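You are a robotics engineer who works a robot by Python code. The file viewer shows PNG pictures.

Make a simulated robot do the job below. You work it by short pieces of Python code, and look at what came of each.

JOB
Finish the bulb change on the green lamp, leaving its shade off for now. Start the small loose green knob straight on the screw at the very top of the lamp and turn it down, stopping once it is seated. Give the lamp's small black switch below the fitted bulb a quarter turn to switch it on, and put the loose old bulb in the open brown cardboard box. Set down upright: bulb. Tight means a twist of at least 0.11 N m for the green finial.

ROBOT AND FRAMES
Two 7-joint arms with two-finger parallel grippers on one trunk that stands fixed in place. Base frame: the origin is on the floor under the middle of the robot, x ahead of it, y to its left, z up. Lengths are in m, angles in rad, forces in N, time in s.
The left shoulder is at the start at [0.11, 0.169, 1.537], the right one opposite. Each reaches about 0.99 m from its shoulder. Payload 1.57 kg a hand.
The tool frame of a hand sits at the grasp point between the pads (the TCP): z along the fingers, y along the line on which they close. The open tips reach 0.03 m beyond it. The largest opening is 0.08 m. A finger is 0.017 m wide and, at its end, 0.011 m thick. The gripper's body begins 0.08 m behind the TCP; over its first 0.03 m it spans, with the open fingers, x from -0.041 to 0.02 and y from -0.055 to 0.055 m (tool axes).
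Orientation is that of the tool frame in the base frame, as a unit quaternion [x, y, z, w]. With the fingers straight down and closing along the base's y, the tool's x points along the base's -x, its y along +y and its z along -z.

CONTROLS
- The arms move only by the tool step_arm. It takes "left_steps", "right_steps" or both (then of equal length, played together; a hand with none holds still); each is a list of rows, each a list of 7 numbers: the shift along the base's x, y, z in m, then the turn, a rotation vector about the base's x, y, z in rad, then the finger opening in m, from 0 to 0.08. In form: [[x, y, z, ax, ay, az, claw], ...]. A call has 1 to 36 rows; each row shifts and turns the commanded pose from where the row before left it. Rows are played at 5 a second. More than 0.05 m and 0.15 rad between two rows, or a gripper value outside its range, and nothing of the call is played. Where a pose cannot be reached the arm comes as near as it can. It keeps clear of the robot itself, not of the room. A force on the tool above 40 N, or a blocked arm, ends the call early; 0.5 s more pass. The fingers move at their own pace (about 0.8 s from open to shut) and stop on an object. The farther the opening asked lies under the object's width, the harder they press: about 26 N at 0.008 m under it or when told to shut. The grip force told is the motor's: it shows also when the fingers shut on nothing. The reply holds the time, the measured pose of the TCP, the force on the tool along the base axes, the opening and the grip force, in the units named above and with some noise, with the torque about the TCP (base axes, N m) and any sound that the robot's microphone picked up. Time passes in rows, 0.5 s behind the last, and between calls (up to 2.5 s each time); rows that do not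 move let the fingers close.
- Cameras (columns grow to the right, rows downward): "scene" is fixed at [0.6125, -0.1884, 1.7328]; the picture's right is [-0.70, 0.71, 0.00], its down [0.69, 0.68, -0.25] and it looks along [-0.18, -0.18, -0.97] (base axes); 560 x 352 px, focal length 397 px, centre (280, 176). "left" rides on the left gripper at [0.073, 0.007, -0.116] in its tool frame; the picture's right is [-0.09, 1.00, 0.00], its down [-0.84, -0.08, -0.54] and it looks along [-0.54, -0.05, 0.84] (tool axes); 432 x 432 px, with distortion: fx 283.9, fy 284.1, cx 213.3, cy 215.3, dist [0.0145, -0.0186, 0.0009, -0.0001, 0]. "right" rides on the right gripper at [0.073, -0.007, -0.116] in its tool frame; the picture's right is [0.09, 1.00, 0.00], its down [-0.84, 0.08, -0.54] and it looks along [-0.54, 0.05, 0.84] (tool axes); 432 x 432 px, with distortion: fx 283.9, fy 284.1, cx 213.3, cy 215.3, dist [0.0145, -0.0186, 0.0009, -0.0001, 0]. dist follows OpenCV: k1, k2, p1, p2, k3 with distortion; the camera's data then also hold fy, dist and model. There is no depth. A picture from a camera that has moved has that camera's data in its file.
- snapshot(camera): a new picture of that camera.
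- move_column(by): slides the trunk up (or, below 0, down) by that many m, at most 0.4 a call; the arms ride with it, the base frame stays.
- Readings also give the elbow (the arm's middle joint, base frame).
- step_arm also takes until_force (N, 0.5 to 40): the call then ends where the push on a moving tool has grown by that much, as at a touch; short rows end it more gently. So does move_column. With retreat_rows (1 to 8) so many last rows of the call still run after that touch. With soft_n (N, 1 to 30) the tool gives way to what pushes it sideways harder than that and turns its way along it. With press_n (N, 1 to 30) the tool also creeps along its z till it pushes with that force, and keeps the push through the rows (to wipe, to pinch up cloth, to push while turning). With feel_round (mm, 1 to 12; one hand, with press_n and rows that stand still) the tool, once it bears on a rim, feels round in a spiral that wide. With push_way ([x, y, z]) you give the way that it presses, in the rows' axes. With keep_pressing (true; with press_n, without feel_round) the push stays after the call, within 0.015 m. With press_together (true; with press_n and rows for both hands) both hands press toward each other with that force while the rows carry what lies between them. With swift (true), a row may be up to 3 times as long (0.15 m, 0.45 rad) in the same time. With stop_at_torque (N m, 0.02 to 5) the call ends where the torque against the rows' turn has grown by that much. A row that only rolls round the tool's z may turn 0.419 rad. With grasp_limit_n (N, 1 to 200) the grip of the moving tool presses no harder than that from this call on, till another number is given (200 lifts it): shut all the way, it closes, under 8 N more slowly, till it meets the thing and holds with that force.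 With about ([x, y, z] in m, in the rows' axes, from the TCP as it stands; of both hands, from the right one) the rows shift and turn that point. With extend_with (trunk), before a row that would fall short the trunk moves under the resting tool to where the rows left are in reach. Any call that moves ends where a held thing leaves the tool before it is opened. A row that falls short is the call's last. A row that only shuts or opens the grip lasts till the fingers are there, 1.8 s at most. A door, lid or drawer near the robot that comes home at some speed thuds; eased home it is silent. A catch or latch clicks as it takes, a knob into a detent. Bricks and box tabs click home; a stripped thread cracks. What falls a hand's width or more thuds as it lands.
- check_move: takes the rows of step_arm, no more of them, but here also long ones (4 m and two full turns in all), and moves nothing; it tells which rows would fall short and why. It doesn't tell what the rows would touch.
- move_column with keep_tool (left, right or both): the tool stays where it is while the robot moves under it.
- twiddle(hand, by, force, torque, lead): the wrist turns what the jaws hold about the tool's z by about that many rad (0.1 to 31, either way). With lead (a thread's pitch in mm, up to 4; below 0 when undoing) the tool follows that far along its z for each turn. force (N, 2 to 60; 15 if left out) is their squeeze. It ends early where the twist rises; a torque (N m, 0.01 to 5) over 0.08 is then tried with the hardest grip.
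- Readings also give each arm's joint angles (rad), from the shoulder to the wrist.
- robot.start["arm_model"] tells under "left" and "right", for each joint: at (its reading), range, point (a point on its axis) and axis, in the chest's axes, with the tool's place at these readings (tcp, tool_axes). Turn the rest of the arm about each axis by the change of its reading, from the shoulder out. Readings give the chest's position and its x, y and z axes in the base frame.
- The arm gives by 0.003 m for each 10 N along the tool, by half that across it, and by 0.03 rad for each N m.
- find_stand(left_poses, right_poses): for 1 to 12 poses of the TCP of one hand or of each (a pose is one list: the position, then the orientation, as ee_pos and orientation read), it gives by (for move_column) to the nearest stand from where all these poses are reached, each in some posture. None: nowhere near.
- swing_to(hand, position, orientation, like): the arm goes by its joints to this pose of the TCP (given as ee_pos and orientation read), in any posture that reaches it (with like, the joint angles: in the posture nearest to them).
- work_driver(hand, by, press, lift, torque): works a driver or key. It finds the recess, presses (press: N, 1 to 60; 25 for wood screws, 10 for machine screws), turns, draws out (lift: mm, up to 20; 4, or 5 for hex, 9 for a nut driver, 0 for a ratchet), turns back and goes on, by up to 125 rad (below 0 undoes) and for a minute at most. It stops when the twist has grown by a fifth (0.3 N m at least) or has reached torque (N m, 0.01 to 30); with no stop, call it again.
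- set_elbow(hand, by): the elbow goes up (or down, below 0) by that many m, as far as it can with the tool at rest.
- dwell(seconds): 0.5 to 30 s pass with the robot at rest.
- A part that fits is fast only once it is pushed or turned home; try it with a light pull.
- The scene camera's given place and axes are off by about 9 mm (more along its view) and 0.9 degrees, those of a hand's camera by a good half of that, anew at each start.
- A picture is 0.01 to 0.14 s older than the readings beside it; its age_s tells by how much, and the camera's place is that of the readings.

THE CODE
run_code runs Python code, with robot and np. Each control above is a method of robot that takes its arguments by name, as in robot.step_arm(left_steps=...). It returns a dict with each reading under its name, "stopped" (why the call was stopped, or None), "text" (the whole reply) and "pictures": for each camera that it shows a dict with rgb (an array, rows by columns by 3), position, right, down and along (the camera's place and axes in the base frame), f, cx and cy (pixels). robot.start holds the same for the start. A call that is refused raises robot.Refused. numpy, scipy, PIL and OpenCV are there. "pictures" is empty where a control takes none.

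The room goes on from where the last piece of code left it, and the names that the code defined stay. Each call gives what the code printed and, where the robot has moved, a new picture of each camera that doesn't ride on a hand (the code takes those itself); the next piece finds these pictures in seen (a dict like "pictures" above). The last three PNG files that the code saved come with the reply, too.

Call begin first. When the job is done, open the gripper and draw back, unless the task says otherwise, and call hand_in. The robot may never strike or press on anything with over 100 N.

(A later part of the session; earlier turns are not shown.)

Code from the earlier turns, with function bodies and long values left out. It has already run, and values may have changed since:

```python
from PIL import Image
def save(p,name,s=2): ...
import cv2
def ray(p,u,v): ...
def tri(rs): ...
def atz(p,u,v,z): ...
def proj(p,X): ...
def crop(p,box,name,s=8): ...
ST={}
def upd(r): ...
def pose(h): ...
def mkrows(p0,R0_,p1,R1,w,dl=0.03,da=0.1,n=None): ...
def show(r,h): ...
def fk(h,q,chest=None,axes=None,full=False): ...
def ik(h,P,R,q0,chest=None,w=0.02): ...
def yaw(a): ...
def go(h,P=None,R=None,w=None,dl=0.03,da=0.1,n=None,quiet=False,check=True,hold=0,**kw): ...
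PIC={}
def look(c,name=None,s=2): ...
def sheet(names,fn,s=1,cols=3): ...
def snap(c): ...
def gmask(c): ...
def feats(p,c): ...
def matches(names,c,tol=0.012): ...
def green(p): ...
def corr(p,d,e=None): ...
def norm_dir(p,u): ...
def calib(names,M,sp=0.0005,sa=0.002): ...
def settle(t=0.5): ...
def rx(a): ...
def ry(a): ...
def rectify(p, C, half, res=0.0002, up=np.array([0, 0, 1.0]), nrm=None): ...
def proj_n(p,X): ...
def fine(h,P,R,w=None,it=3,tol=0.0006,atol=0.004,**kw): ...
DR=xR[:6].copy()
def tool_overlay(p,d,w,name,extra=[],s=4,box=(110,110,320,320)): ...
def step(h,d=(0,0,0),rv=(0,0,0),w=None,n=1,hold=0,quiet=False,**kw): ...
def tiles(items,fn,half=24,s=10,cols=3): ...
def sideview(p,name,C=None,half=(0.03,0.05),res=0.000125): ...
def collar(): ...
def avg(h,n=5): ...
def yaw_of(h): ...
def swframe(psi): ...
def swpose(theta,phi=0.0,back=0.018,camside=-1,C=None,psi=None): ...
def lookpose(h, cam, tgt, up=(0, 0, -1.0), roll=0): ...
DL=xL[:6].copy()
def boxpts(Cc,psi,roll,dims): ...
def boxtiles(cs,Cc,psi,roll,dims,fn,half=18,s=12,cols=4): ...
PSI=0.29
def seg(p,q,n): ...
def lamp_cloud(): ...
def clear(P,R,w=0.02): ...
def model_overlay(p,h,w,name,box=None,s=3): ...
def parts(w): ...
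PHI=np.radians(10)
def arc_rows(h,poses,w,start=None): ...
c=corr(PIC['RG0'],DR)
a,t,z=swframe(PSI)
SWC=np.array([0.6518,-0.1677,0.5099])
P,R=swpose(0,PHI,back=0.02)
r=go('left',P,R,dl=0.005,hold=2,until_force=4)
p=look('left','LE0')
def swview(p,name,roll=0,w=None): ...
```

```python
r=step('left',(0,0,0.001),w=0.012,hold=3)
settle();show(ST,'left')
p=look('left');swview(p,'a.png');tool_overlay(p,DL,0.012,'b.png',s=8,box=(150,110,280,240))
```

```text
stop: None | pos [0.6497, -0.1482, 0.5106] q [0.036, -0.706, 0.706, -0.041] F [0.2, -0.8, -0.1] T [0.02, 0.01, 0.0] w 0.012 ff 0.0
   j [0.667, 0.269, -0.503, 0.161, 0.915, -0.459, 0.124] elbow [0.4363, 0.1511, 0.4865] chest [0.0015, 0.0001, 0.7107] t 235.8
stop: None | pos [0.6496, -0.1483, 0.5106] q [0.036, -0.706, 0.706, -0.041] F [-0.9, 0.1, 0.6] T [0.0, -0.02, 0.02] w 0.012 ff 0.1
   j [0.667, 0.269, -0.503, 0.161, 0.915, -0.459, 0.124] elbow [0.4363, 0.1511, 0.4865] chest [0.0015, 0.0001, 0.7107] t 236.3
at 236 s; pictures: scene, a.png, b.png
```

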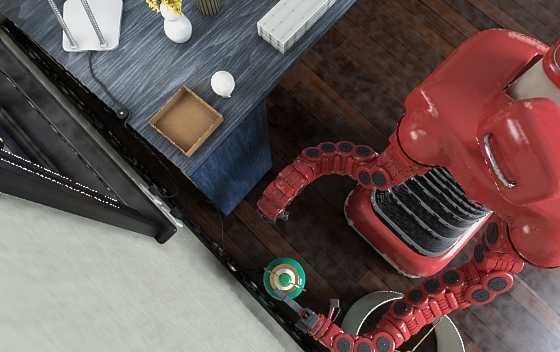

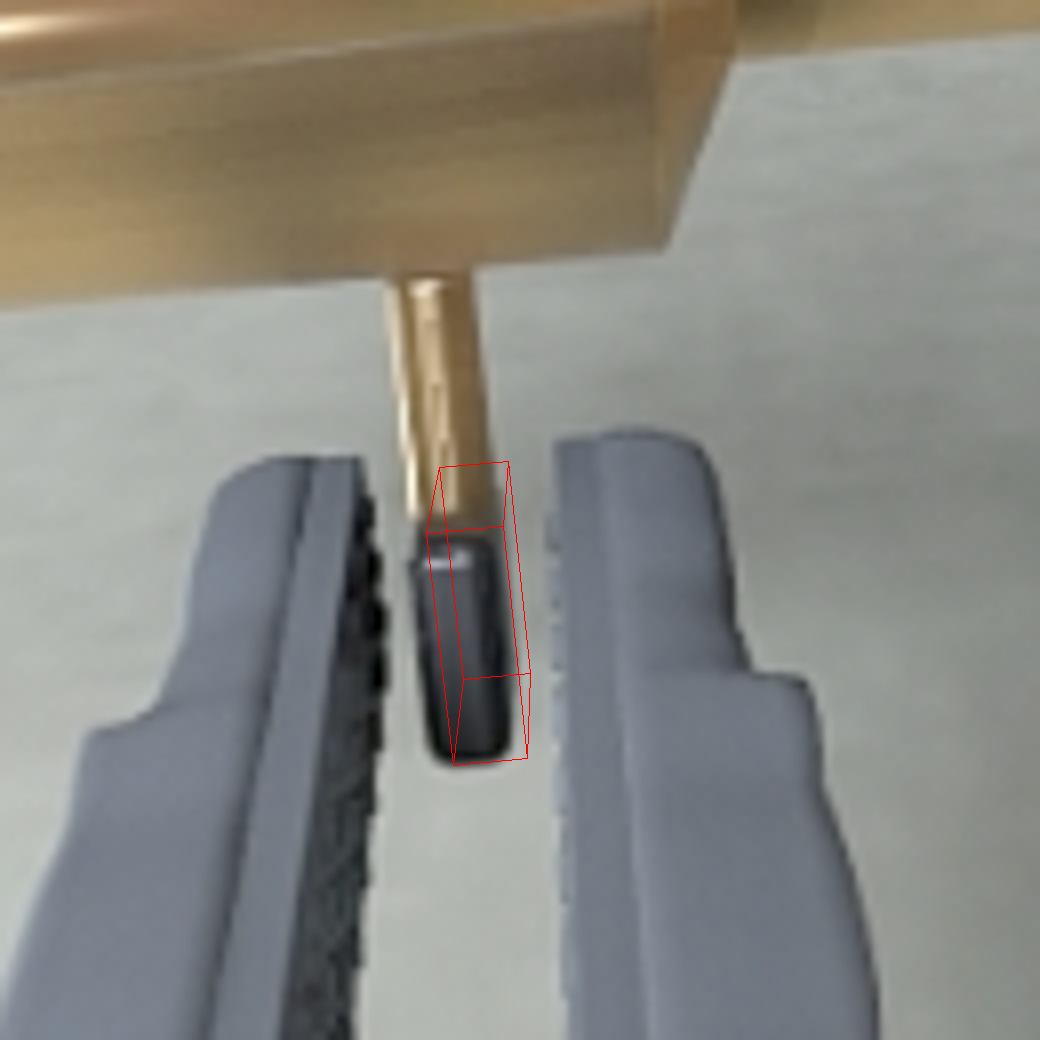

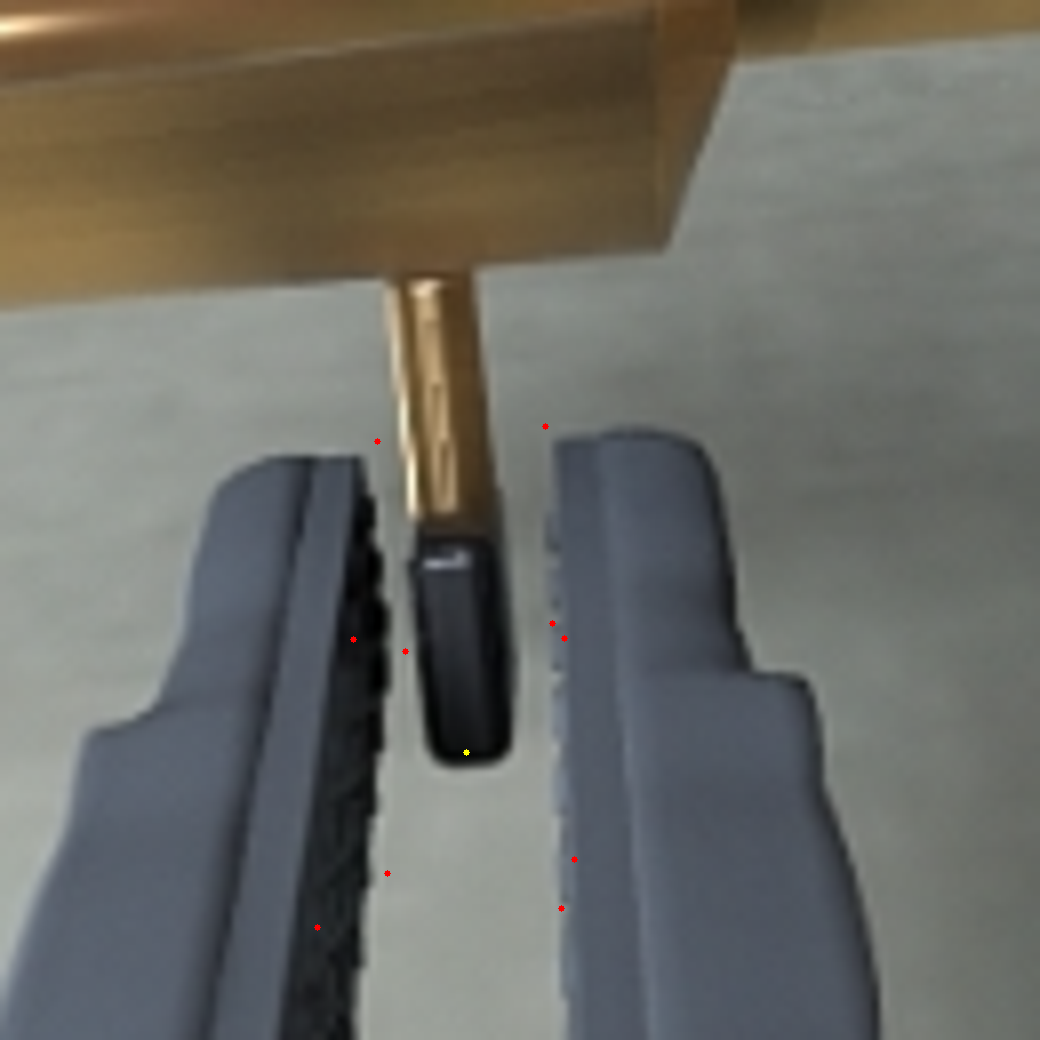

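```python
def theta_now():
    b=-pose('left')[1].apply([0,0,1]);return np.degrees(np.arctan2(b@z,b@t))
def swstate(n=3):
    F,T=avg('left',n);P,R=pose('left')
    tau=a@(T+np.cross(P-SWC,F))
    grip=P+R.apply([0,0,BACK])-SWC
    print('theta %.1f F(a,t,z)'%theta_now(),np.round([F@a,F@t,F@z],1),'tau %.3f'%tau,'gripoff(a,t,z) mm',np.round(1000*np.array([grip@a,grip@t,grip@z]),1),'w',ST['left_grip_width'],'ff',ST['left_finger_force'],'elb',ST['left_elbow'])
    return F,tau
def arc(ddeg,per=2.0,hold=1,shift=(0,0,0),**kw):
    P,R=pose('left');n=int(np.ceil(abs(ddeg)/per))
    ab=list(map(float,R.apply([0,0,BACK])))
    r=step('left',d=shift,rv=a*np.radians(ddeg),n=n,hold=hold,about=ab,quiet=True,**kw)
    tx=r['text'].split('\n')
    print('arc',ddeg,'stop:',r['stopped'],[l for l in tx if 'sound' in l or 'click' in l or 'heard' in l])
    return r
BACK=0.02
swstate()
r=step('left',w=0.0,hold=4,grasp_limit_n=10)
swstate()
p=look('left');swview(p,'a.png')
```

```text
theta -0.0 F(a,t,z) [ 0.2 -0.1 -0.2] tau -0.009 gripoff(a,t,z) mm [-0.2 -0.5  0.7] w 0.012 ff 0.1 elb [0.4363, 0.1511, 0.4865]
stop: None | pos [0.6502, -0.1488, 0.5099] q [0.037, -0.704, 0.708, -0.04] F [-2.3, 0.9, 0.3] T [-0.05, 0.07, 0.04] w 0.0061 ff 10.1
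   j [0.665, 0.269, -0.501, 0.159, 0.925, -0.459, 0.12] elbow [0.4341, 0.1523, 0.4864] chest [0.0013, 0.0002, 0.7107] t 239.4
theta -0.3 F(a,t,z) [-2.7  2.5  0.7] tau 0.015 gripoff(a,t,z) mm [ 0.3 -1.1  0.1] w 0.0061 ff 11.2 elb [0.433, 0.1525, 0.4833]
at 241 s; pictures: scene, a.png
```

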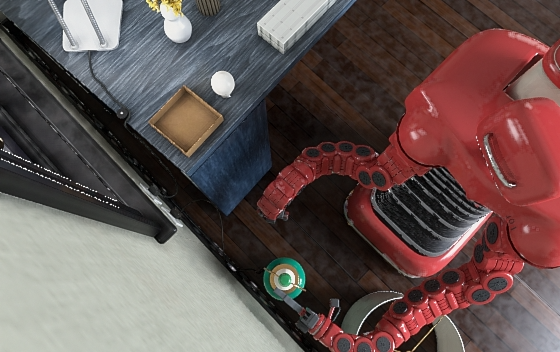

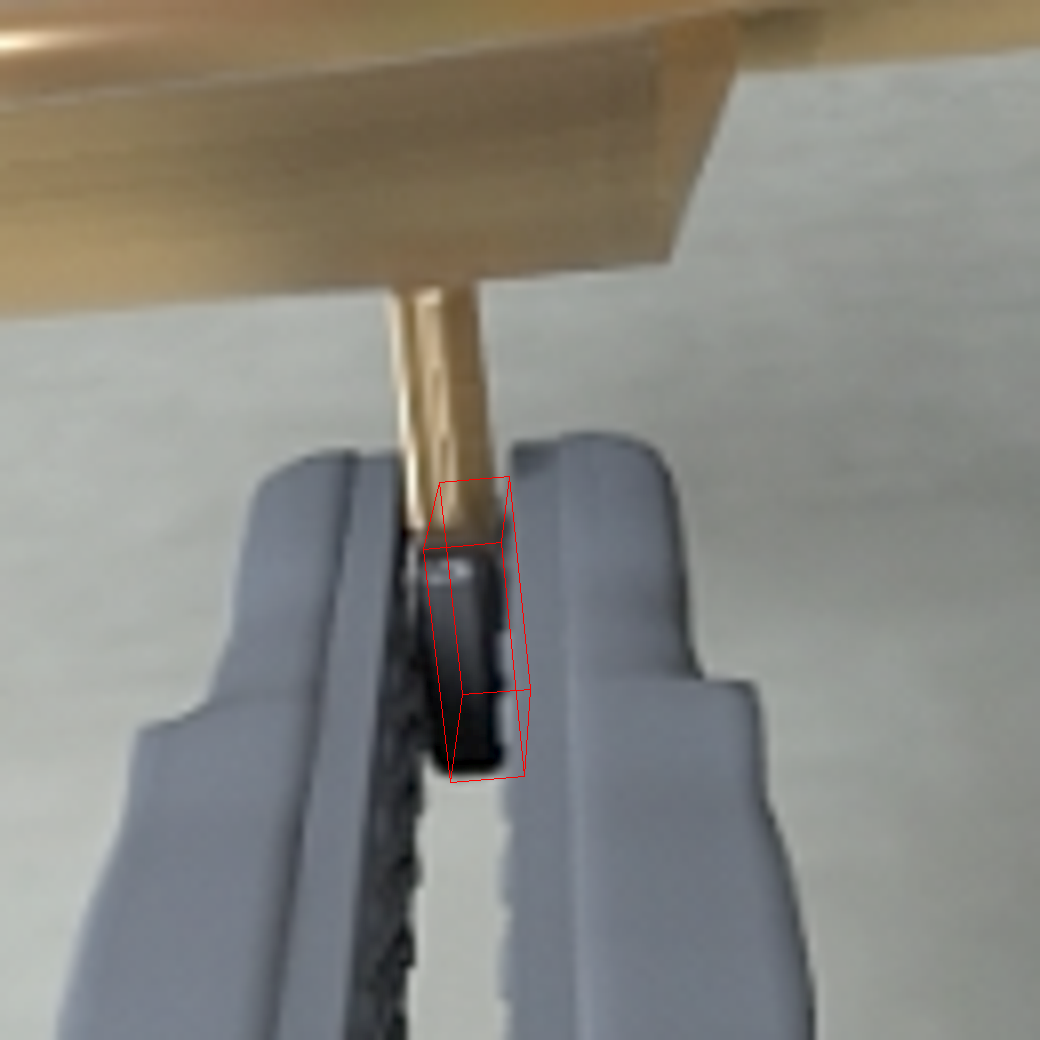

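```python
for i in range(3):
    r=arc(-3,per=1.0,until_force=7)
    F,tau=swstate()
    if r['stopped'] or ST['left_grip_width']>0.0072 or np.linalg.norm(F)>8: break
p=look('left');swview(p,'a.png',roll=np.radians(theta_now()))
```

```text
arc -3 stop: None []
theta -3.2 F(a,t,z) [-4.8  1.4  0.5] tau 0.015 gripoff(a,t,z) mm [-1.3 -1.8  0.6] w 0.0061 ff 11.1 elb [0.435, 0.153, 0.48]
arc -3 stop: None []
theta -6.0 F(a,t,z) [-3.  -1.   1.1] tau 0.015 gripoff(a,t,z) mm [-0.5 -1.4  0.7] w 0.0061 ff 10.3 elb [0.4314, 0.1524, 0.4716]
arc -3 stop: None []
theta -9.3 F(a,t,z) [-1.  -1.7  4.8] tau 0.008 gripoff(a,t,z) mm [-0.6 -0.9  0.6] w 0.0061 ff 10.8 elb [0.4334, 0.1512, 0.4643]
at 249 s; pictures: scene, a.png
```

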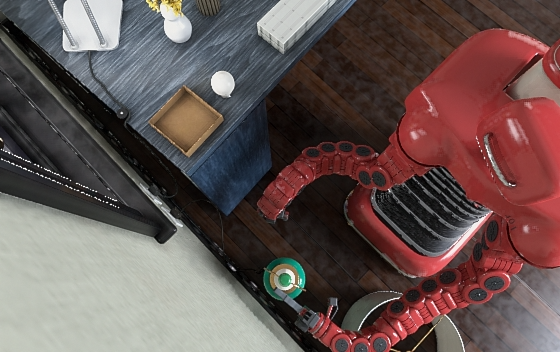

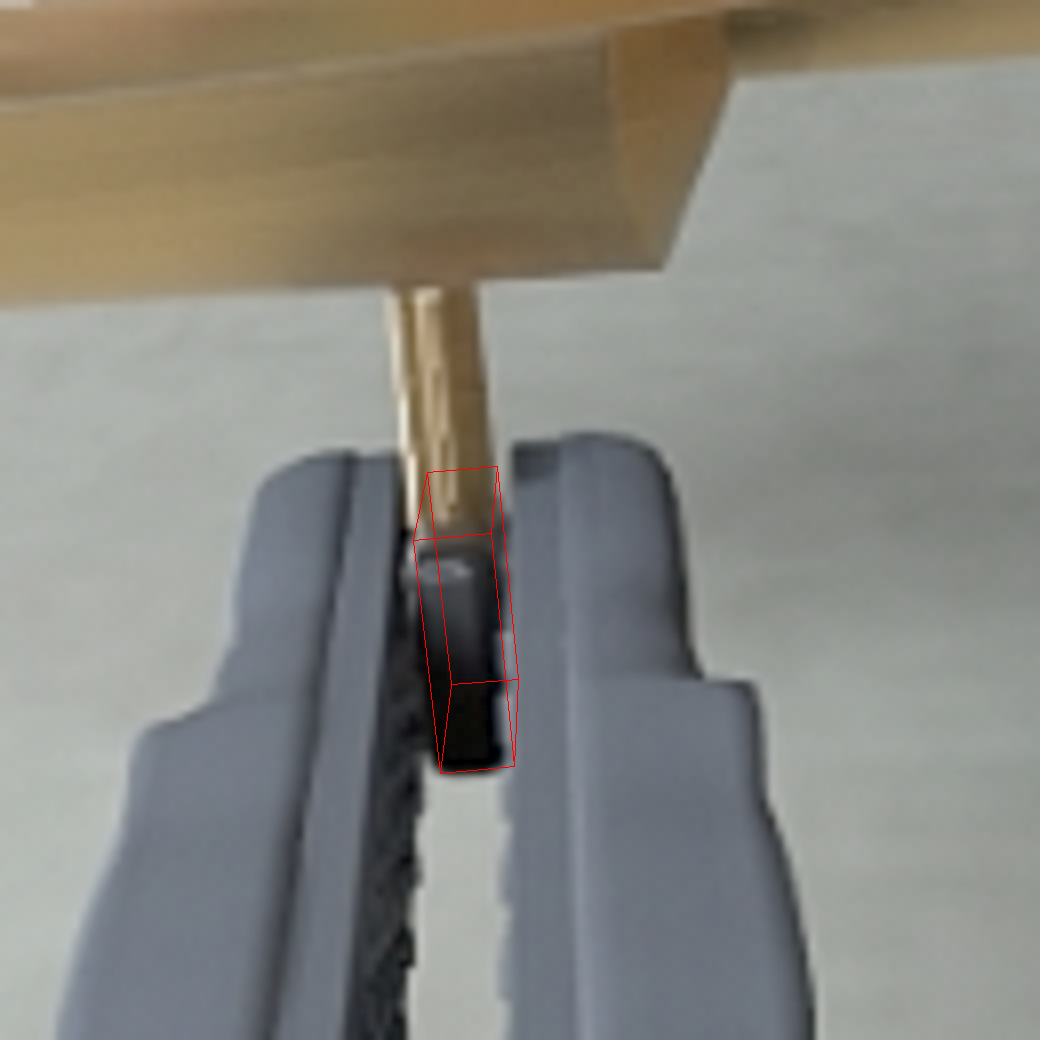

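```python
def run_arc(target,stepdeg=4,wmax=0.0075):
    F,tau=swstate(2)
    while True:
        d=target-theta_now()
        if abs(d)<1.0: break
        d=float(np.clip(d,-stepdeg,stepdeg))
        sh=F*0.00008
        r=arc(d,per=1.0,shift=sh,until_force=8)
        F,tau=swstate(2)
        if r['stopped'] or ST['left_grip_width']>wmax or np.linalg.norm(F)>9 or abs(tau)>0.15: print('HALT');break
run_arc(-34)
p=look('left','LE1');swview(p,'a.png',roll=np.radians(theta_now()))
print(clear(*pose('left'),w=0.006))
```

```text
theta -9.3 F(a,t,z) [-1.3 -2.5  4.4] tau -0.008 gripoff(a,t,z) mm [-0.5 -0.8  0.6] w 0.0061 ff 10.3 elb [0.4334, 0.1512, 0.4643]
arc -4.0 stop: None []
theta -13.4 F(a,t,z) [-0.5 -0.6  4.3] tau 0.026 gripoff(a,t,z) mm [-0.8 -0.8  1.1] w 0.0061 ff 10.7 elb [0.4373, 0.1542, 0.4544]
arc -4.0 stop: None []
theta -17.1 F(a,t,z) [-3.9  1.7  1. ] tau 0.026 gripoff(a,t,z) mm [-1.1 -0.6  1.1] w 0.0061 ff 9.9 elb [0.4391, 0.1537, 0.4489]
arc -4.0 stop: None []
theta -21.2 F(a,t,z) [-0.4 -1.5  1.9] tau 0.009 gripoff(a,t,z) mm [-0.6 -1.6  0.4] w 0.0061 ff 10.5 elb [0.443, 0.154, 0.4436]
arc -4.0 stop: None []
theta -25.1 F(a,t,z) [-3.2  2.6  1. ] tau -0.003 gripoff(a,t,z) mm [-0.4 -1.   0.7] w 0.0061 ff 10.7 elb [0.4523, 0.1472, 0.4458]
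arc -4.0 stop: None []
theta -29.3 F(a,t,z) [-1.2  0.9  5. ] tau -0.017 gripoff(a,t,z) mm [-0.8 -1.1  2.7] w 0.0061 ff 10.7 elb [0.4649, 0.1421, 0.4495]
arc -4.0 stop: None []
theta -33.2 F(a,t,z) [ 3.2 -0.2  0.4] tau -0.000 gripoff(a,t,z) mm [-0.6 -1.3  0.9] w 0.0061 ff 10.4 elb [0.4727, 0.127, 0.4513]
{'fing': (13, 79), 'fing2': (18, 79), 'body': (15, 49), 'cam': (36, 156), 'strut': (57, 127), 'wr1': (37, 56), 'wr2': (64, 48)}
at 263 s; pictures: scene, LE1.png, a.png
```

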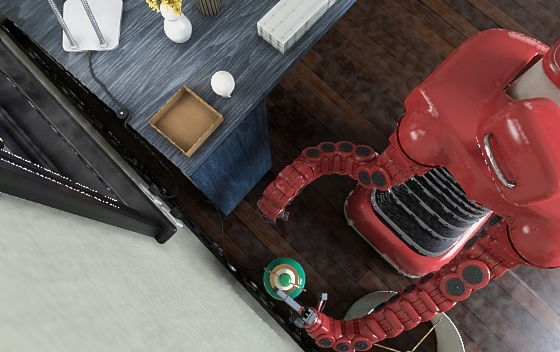

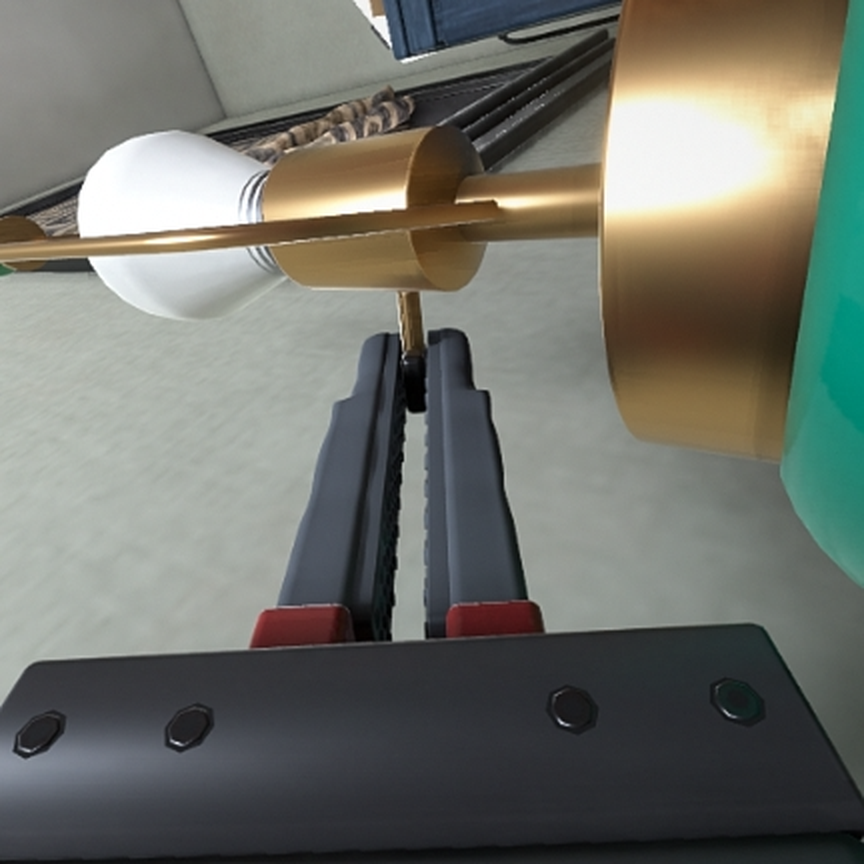

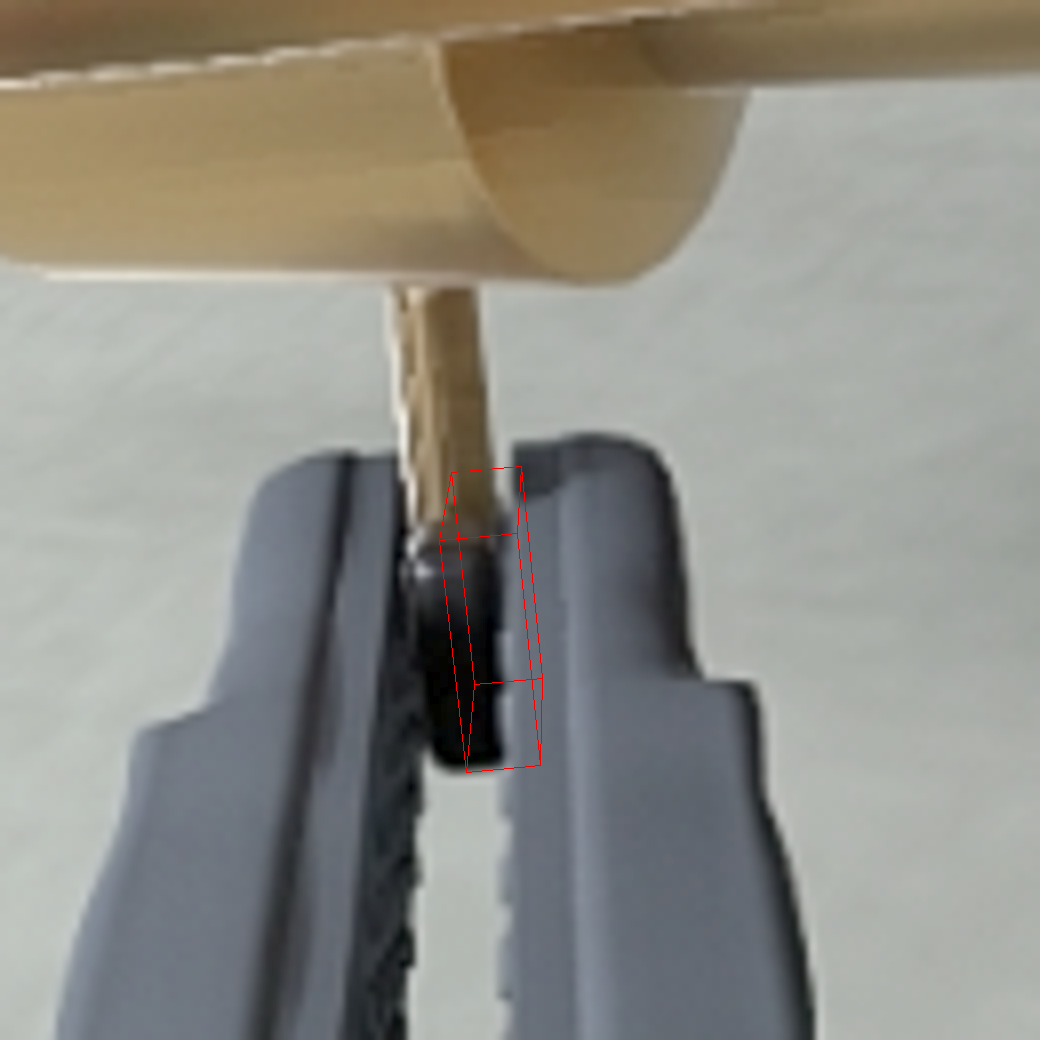

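```python
P,R=swpose(np.radians(-36.5),PHI,back=0.02)
tx=robot.check_move(left_steps=mkrows(*pose('left'),P,R,0.0))['text'];print(tx)
if 'every row' in tx: run_arc(-36.5)
TH1=theta_now();print(clear(*pose('left'),w=0.02))
r=step('left',w=0.022,hold=3);print(r['text'][-200:])
settle()
p=look('left','LE2');swview(p,'a.png',roll=np.radians(TH1))
```

```text
every row is in reach
theta -33.2 F(a,t,z) [2.9 1.5 2.5] tau 0.018 gripoff(a,t,z) mm [-0.6 -1.3  0.9] w 0.0061 ff 10.2 elb [0.4701, 0.1304, 0.4549]
arc -3.2914377045780014 stop: None []
theta -34.7 F(a,t,z) [ 2.  -2.1 -0.3] tau -0.029 gripoff(a,t,z) mm [-0.6 -1.1  0.9] w 0.0061 ff 10.3 elb [0.4737, 0.1184, 0.4577]
arc -1.8205190324189005 stop: None []
theta -34.9 F(a,t,z) [4.9 0.6 0.2] tau 0.069 gripoff(a,t,z) mm [-0.6 -0.8  0.9] w 0.0061 ff 10.1 elb [0.4743, 0.111, 0.466]
arc -1.6020326034929369 stop: None []
theta -35.5 F(a,t,z) [ 3.4 -1.  -0.6] tau 0.080 gripoff(a,t,z) mm [-2.2  0.5  1.9] w 0.0061 ff 9.7 elb [0.4679, 0.1134, 0.4493]
{'fing': (11, 79), 'fing2': (13, 79), 'body': (12, 51), 'cam': (33, 157), 'strut': (53, 129), 'wr1': (32, 58), 'wr2': (60, 50)}
stop: None | pos [0.6487, -0.1516, 0.5001] q [-0.01, -0.462, 0.882, -0.092] F [0.1, 0.4, -0.4] T [-0.02, -0.03, 0.0] w 0.0221 ff 0.0
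   j [-0.241, 0.367, 0.059, -0.042, 2.234, -0.597, -0.749] elbow [0.4663, 0.1151, 0.4469] chest [0.0025, -0.0002, 0.7095] t 272.3
rn about the tool's z of: [0.0, 0.0]
trunk travel left (down, up): [-0.11, 0.78]
chest position: [0.0025, -0.0002, 0.7095]
chest axes: [[1.0, 0.0, -0.0027], [0.0, 1.0, 0.0009], [0.0027, -0.0009, 1.0]]
at 273 s; pictures: scene, LE2.png, a.png
```

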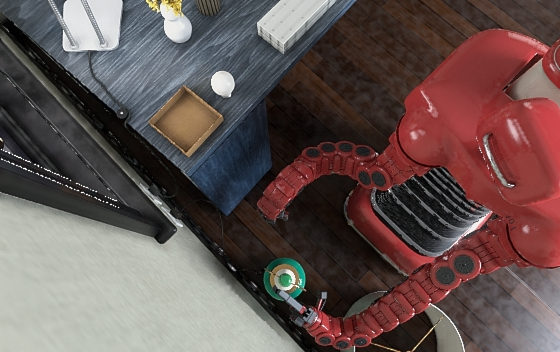

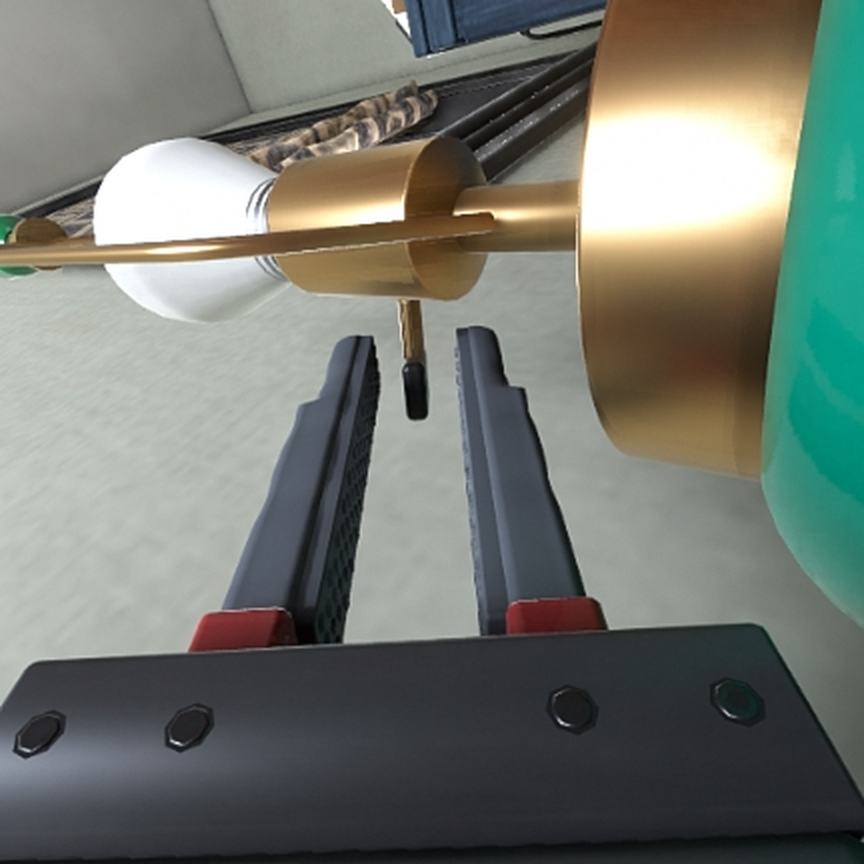

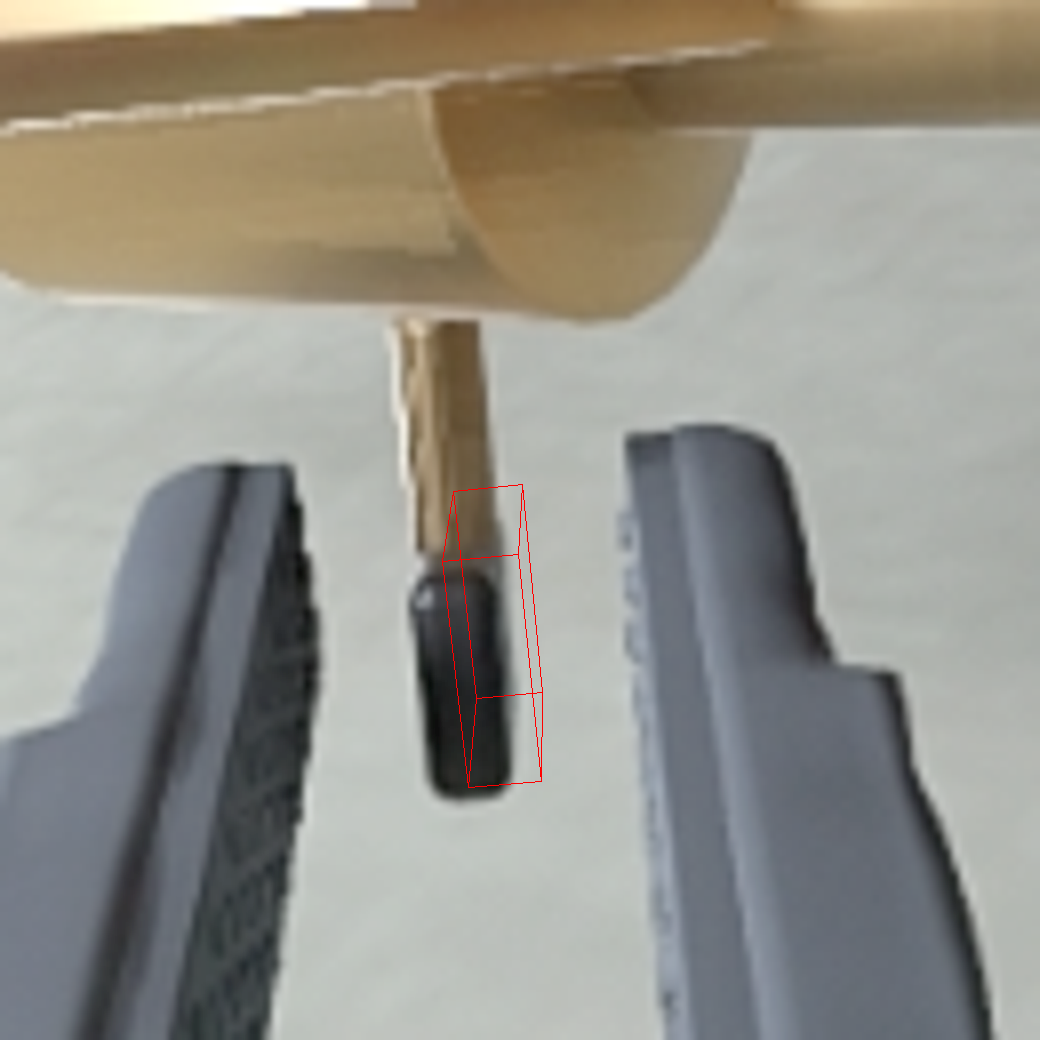

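```python
r=go('left',*swpose(np.radians(-27),PHI,back=0.048),dl=0.005,da=0.03,until_force=5)
ok=r is not None and not r['stopped']
for th in(-10,10,30,48):
    if not ok: break
    r=go('left',*swpose(np.radians(th),PHI,back=0.05),w=0.032,dl=0.01,da=0.06,until_force=6)
    ok=r is not None and not r['stopped']
    if th==10: settle();PIC['LE3']=look('left')
settle();P,R=swpose(np.radians(48),PHI,back=0.05);print('err',pose('left')[0]-P,(pose('left')[1]*R.inv()).as_rotvec())
p=look('left','LE4');swview(p,'a.png',roll=np.radians(TH1))
boxtiles([corr(PIC[n],DL) for n in['LE3','LE4']],SWC,PSI,np.radians(TH1),(0.016,0.018,0.006),'b.png',half=22,s=11,cols=2)
```

```text
stop: None | pos [0.6459, -0.1258, 0.492] q [0.0, -0.521, 0.85, -0.079] F [0.6, -0.2, 0.3] T [0.03, 0.01, 0.02] w 0.0221 ff 0.1
   j [-0.236, 0.283, 0.101, 0.108, 2.204, -0.525, -0.401] elbow [0.4348, 0.1445, 0.4117] chest [0.0025, -0.0002, 0.7095] t 274.6
stop: None | pos [0.6459, -0.1171, 0.5015] q [0.029, -0.643, 0.763, -0.055] F [-0.8, 0.3, 0.5] T [-0.01, 0.0, -0.04] w 0.0322 ff 0.1
   j [-0.332, 0.248, 0.234, 0.227, 2.066, -0.463, 0.068] elbow [0.4305, 0.1725, 0.4325] chest [0.0025, -0.0001, 0.7095] t 276.3
stop: None | pos [0.6468, -0.1186, 0.5183] q [-0.053, 0.764, -0.642, 0.027] F [-0.2, 0.7, 0.2] T [-0.04, -0.02, -0.01] w 0.0322 ff 0.0
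   j [-0.492, 0.274, 0.4, 0.264, 1.89, -0.485, 0.471] elbow [0.4473, 0.181, 0.4958] chest [0.0025, -0.0001, 0.7095] t 278.3
stop: None | pos [0.6481, -0.124, 0.5354] q [-0.083, 0.86, -0.503, -0.002] F [-1.1, -0.4, -0.6] T [-0.02, -0.04, 0.03] w 0.0322 ff 0.1
   j [-0.717, 0.353, 0.525, 0.234, 1.604, -0.581, 0.681] elbow [0.4573, 0.1467, 0.5759] chest [0.0025, -0.0002, 0.7098] t 280.5
stop: None | pos [0.6501, -0.1341, 0.547] q [-0.105, 0.925, -0.365, -0.031] F [-0.3, 0.4, 0.3] T [0.02, 0.01, -0.02] w 0.0322 ff 0.0
   j [-0.744, 0.459, 0.435, 0.208, 1.061, -0.679, 0.733] elbow [0.4766, 0.0869, 0.6436] chest [0.0026, -0.0003, 0.7098] t 282.3
err [-0.001  -0.0009  0.0008] [-0.0002  0.0049  0.0013]
at 283 s; pictures: scene, LE4.png, a.png, b.png
```

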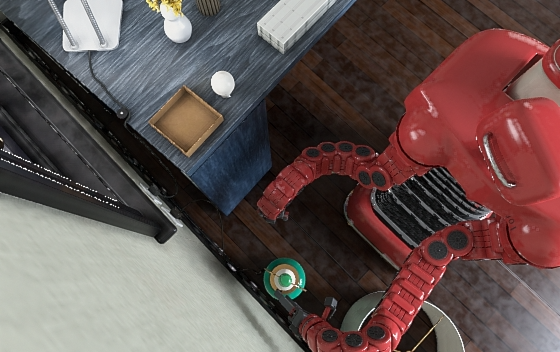

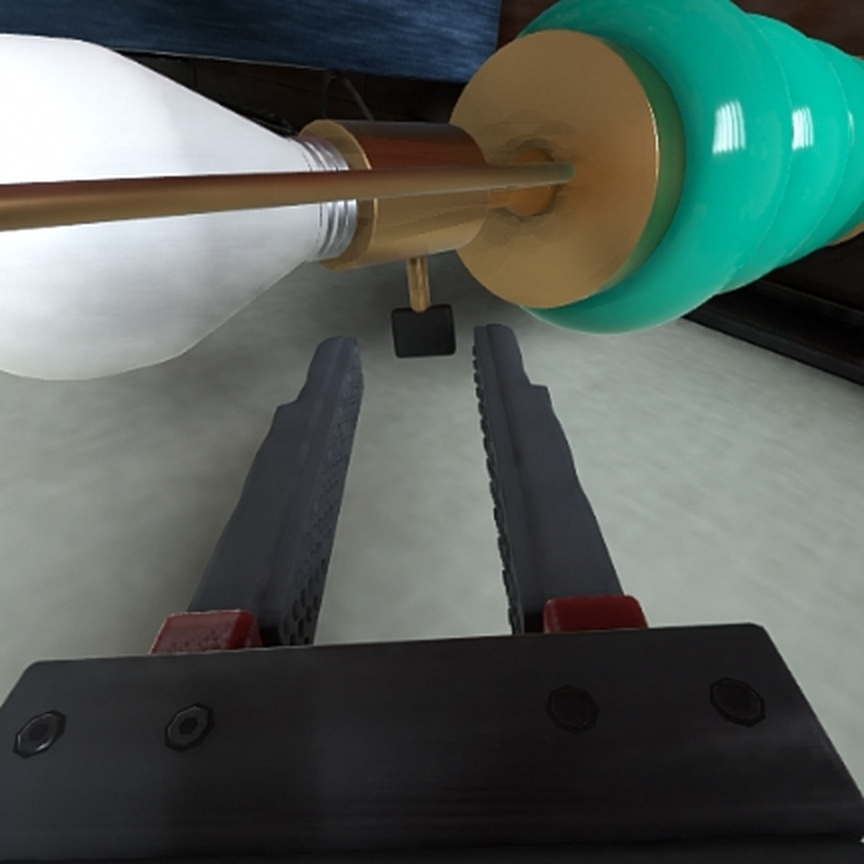

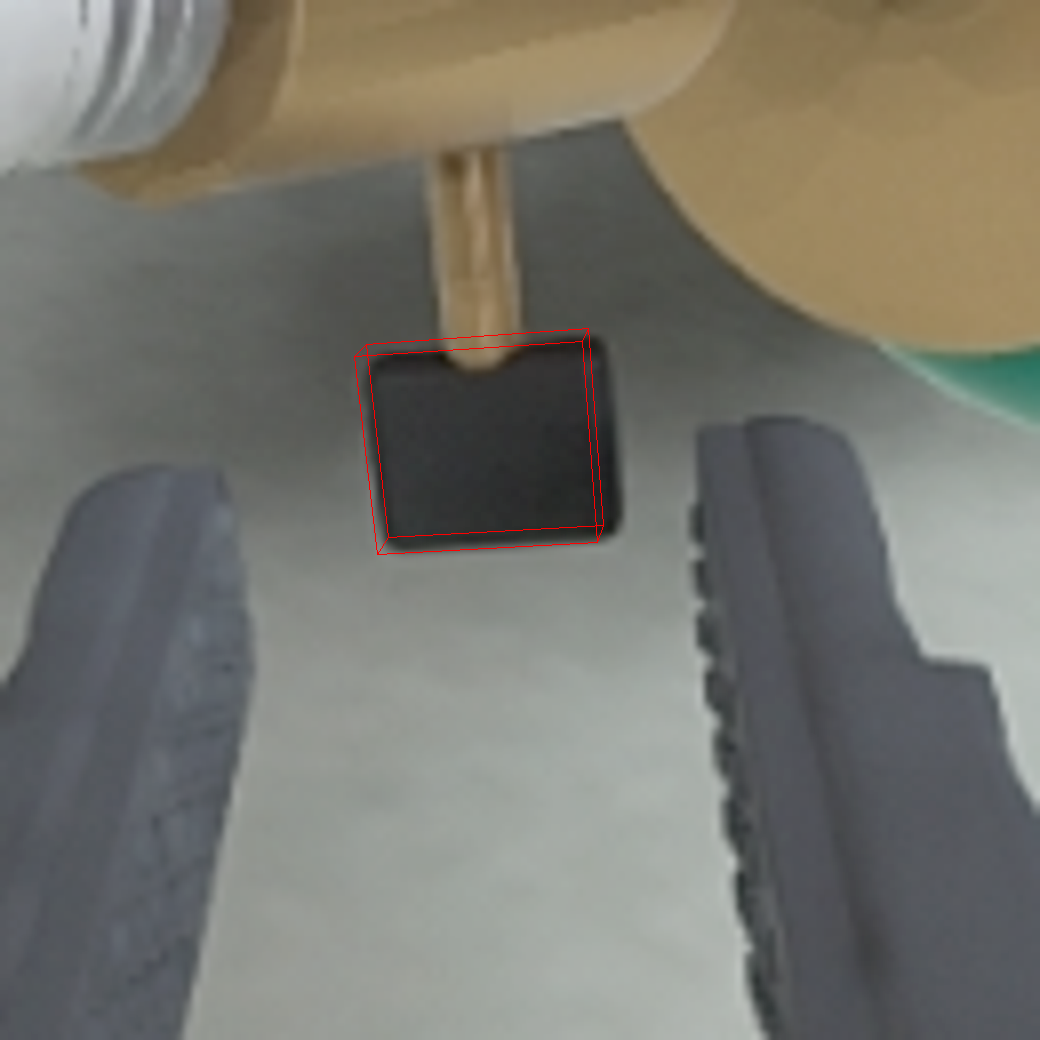

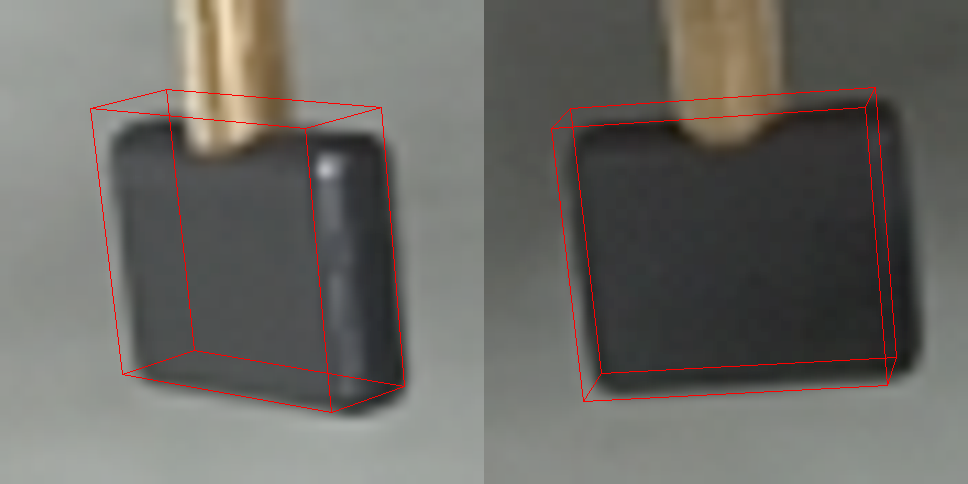

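```python
P0,R=pose('left')
P=P0+R.apply([0,0.0022,0.027])
print(clear(P,R,w=0.032))
r=go('left',P,R,dl=0.004,hold=2,until_force=4)
BACK=0.0225
swstate(1)
p=look('left','LE5');swview(p,'a.png',roll=np.radians(TH1))
```

```text
{'fing': (12, 77), 'fing2': (17, 75), 'body': (26, 44), 'cam': (23, 152), 'strut': (42, 123), 'wr1': (28, 49), 'wr2': (48, 38)}
stop: None | pos [0.6491, -0.1517, 0.5243] q [-0.104, 0.925, -0.365, -0.032] F [-0.5, 0.4, -0.6] T [0.03, 0.0, -0.02] w 0.0322 ff 0.0
   j [-0.757, 0.442, 0.422, 0.209, 1.065, -0.658, 0.738] elbow [0.4746, 0.0768, 0.6258] chest [0.0025, -0.0004, 0.7098] t 284.8
theta 48.0 F(a,t,z) [ 0.7 -1.2  0.4] tau 0.031 gripoff(a,t,z) mm [-1.9  1.3 -2.1] w 0.0322 ff 0.1 elb [0.4767, 0.0751, 0.6254]
at 285 s; pictures: scene, LE5.png, a.png
```

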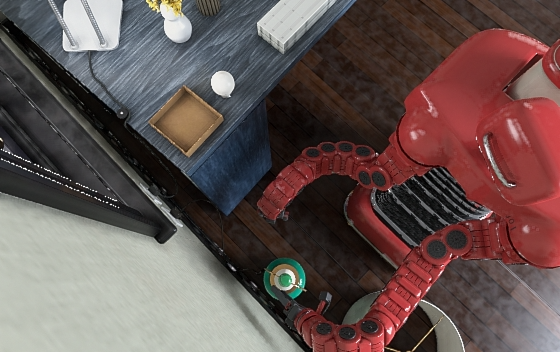

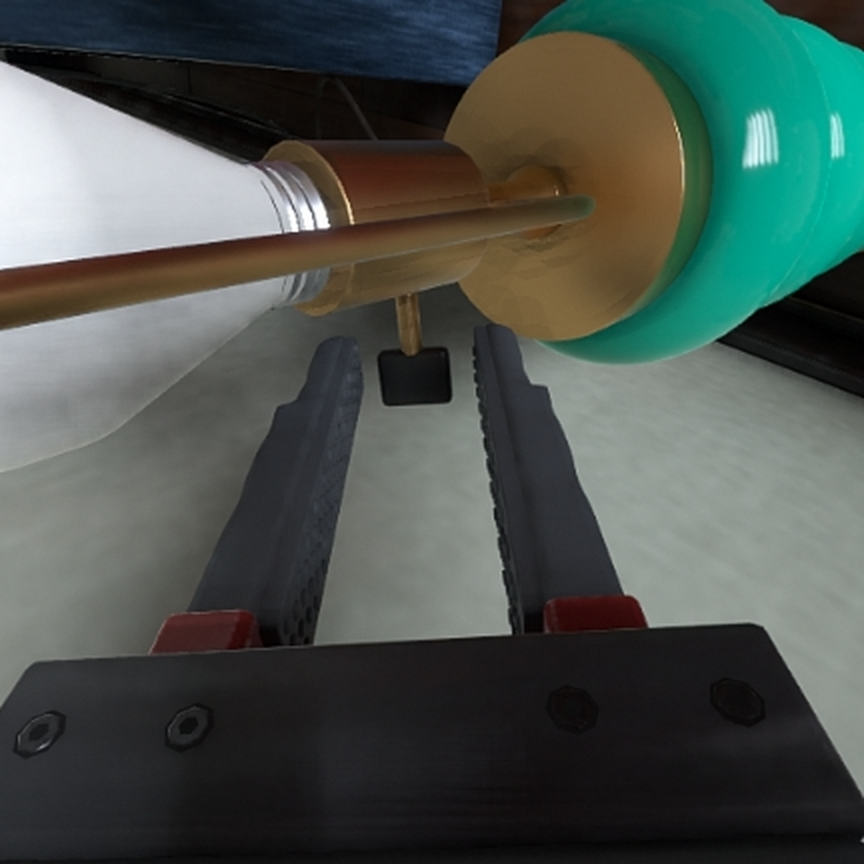

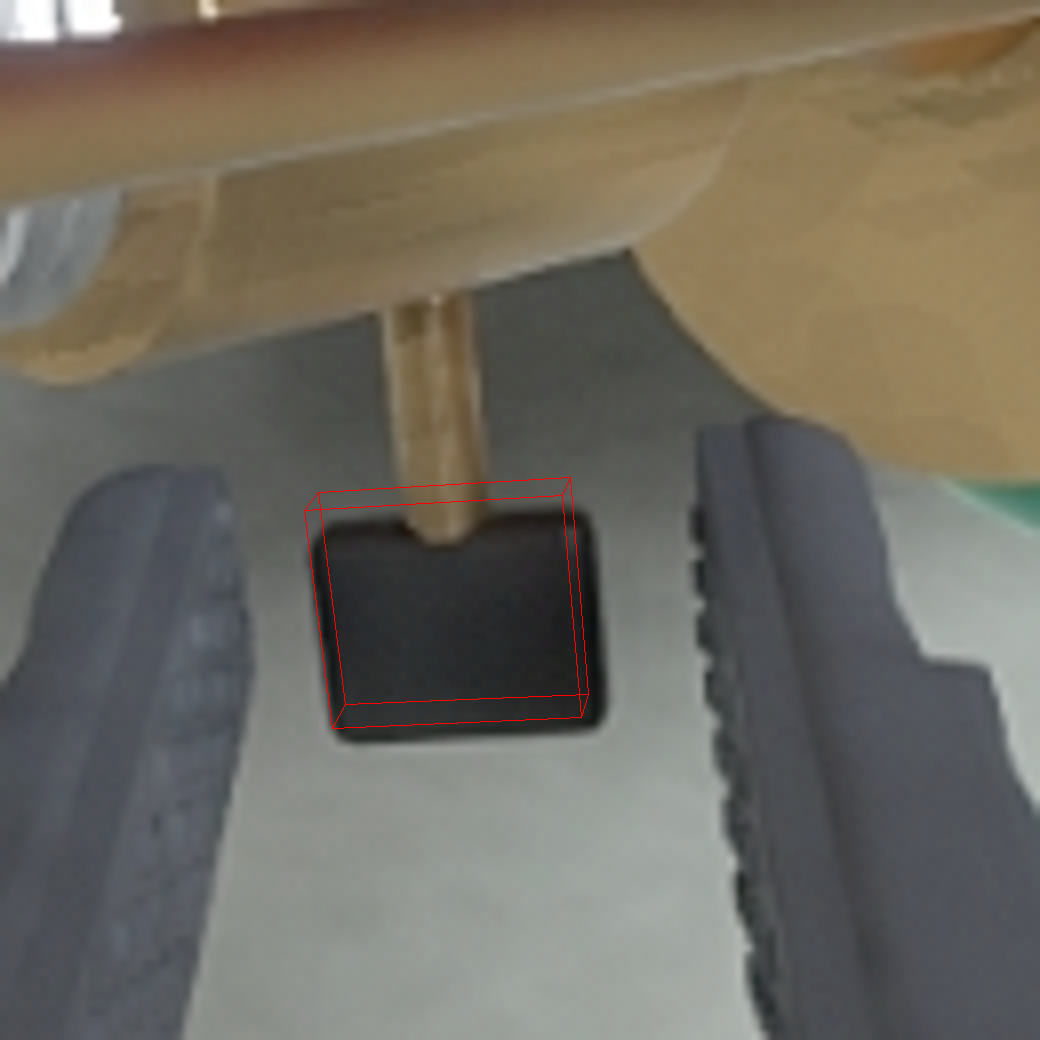

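```python
r=step('left',d=a*0.0015,w=0.024,hold=2)
r=step('left',w=0.0,hold=4,grasp_limit_n=10)
F,tau=swstate(2)
p=look('left');swview(p,'a.png',roll=np.radians(TH1))
w0=ST['left_grip_width']
if 0.017<w0<0.023 and np.linalg.norm(F)<8:
    run_arc(24,wmax=w0+0.0015)
    p=look('left','LE6');swview(p,'b.png',roll=np.radians(theta_now()-90))
```

```text
stop: None | pos [0.653, -0.1505, 0.5239] q [-0.104, 0.925, -0.364, -0.032] F [0.8, 0.1, -0.6] T [-0.02, 0.01, -0.03] w 0.0238 ff 0.0
   j [-0.747, 0.447, 0.412, 0.204, 1.04, -0.658, 0.726] elbow [0.4786, 0.0745, 0.6311] chest [0.0025, -0.0004, 0.7098] t 286.1
stop: None | pos [0.6528, -0.1508, 0.5242] q [-0.106, 0.925, -0.365, -0.031] F [2.8, 1.5, 1.2] T [0.0, 0.04, 0.11] w 0.0202 ff 9.6
   j [-0.752, 0.445, 0.415, 0.206, 1.045, -0.656, 0.733] elbow [0.4763, 0.0749, 0.6307] chest [0.0026, -0.0003, 0.7098] t 287.4
theta 48.0 F(a,t,z) [3.5 0.  1.6] tau 0.033 gripoff(a,t,z) mm [ 1.8  1.1 -2.2] w 0.0201 ff 9.7 elb [0.4763, 0.0749, 0.6307]
theta 47.9 F(a,t,z) [ 3.1 -0.3  1. ] tau -0.001 gripoff(a,t,z) mm [ 1.8  1.1 -2.1] w 0.0201 ff 9.8 elb [0.4763, 0.0749, 0.6307]
arc -4.0 stop: None []
theta 44.1 F(a,t,z) [-1.5 -2.4  2.3] tau 0.009 gripoff(a,t,z) mm [ 0.4  1.5 -0.3] w 0.0202 ff 9.8 elb [0.4741, 0.0871, 0.6142]
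arc -4.0 stop: None []
theta 40.0 F(a,t,z) [-2.1 -1.7  0.7] tau -0.024 gripoff(a,t,z) mm [ 1.9  1.2 -1.5] w 0.0201 ff 9.5 elb [0.4728, 0.1013, 0.6013]
arc -4.0 stop: None []
theta 36.0 F(a,t,z) [ 0.7 -1.6  1.8] tau -0.015 gripoff(a,t,z) mm [ 1.6  1.9 -0.7] w 0.0201 ff 10.1 elb [0.4678, 0.1119, 0.5839]
arc -4.0 stop: None ['heard: click, click']
theta 31.7 F(a,t,z) [ 2.7 -0.5  4.8] tau 0.009 gripoff(a,t,z) mm [ 0.9  0.9 -0.5] w 0.0201 ff 9.6 elb [0.4649, 0.1221, 0.5707]
arc -4.0 stop: None []
theta 28.0 F(a,t,z) [-0.1 -0.4 -0.3] tau 0.051 gripoff(a,t,z) mm [0.7 0.2 0.5] w 0.0201 ff 10.4 elb [0.4635, 0.1365, 0.5589]
arc -3.961297543251753 stop: None []
theta 24.1 F(a,t,z) [-2.   0.9  1.2] tau -0.005 gripoff(a,t,z) mm [ 0.9 -0.3 -0.4] w 0.0202 ff 10.0 elb [0.4595, 0.142, 0.5425]
at 303 s; pictures: scene, a.png, LE6.png, b.png
```

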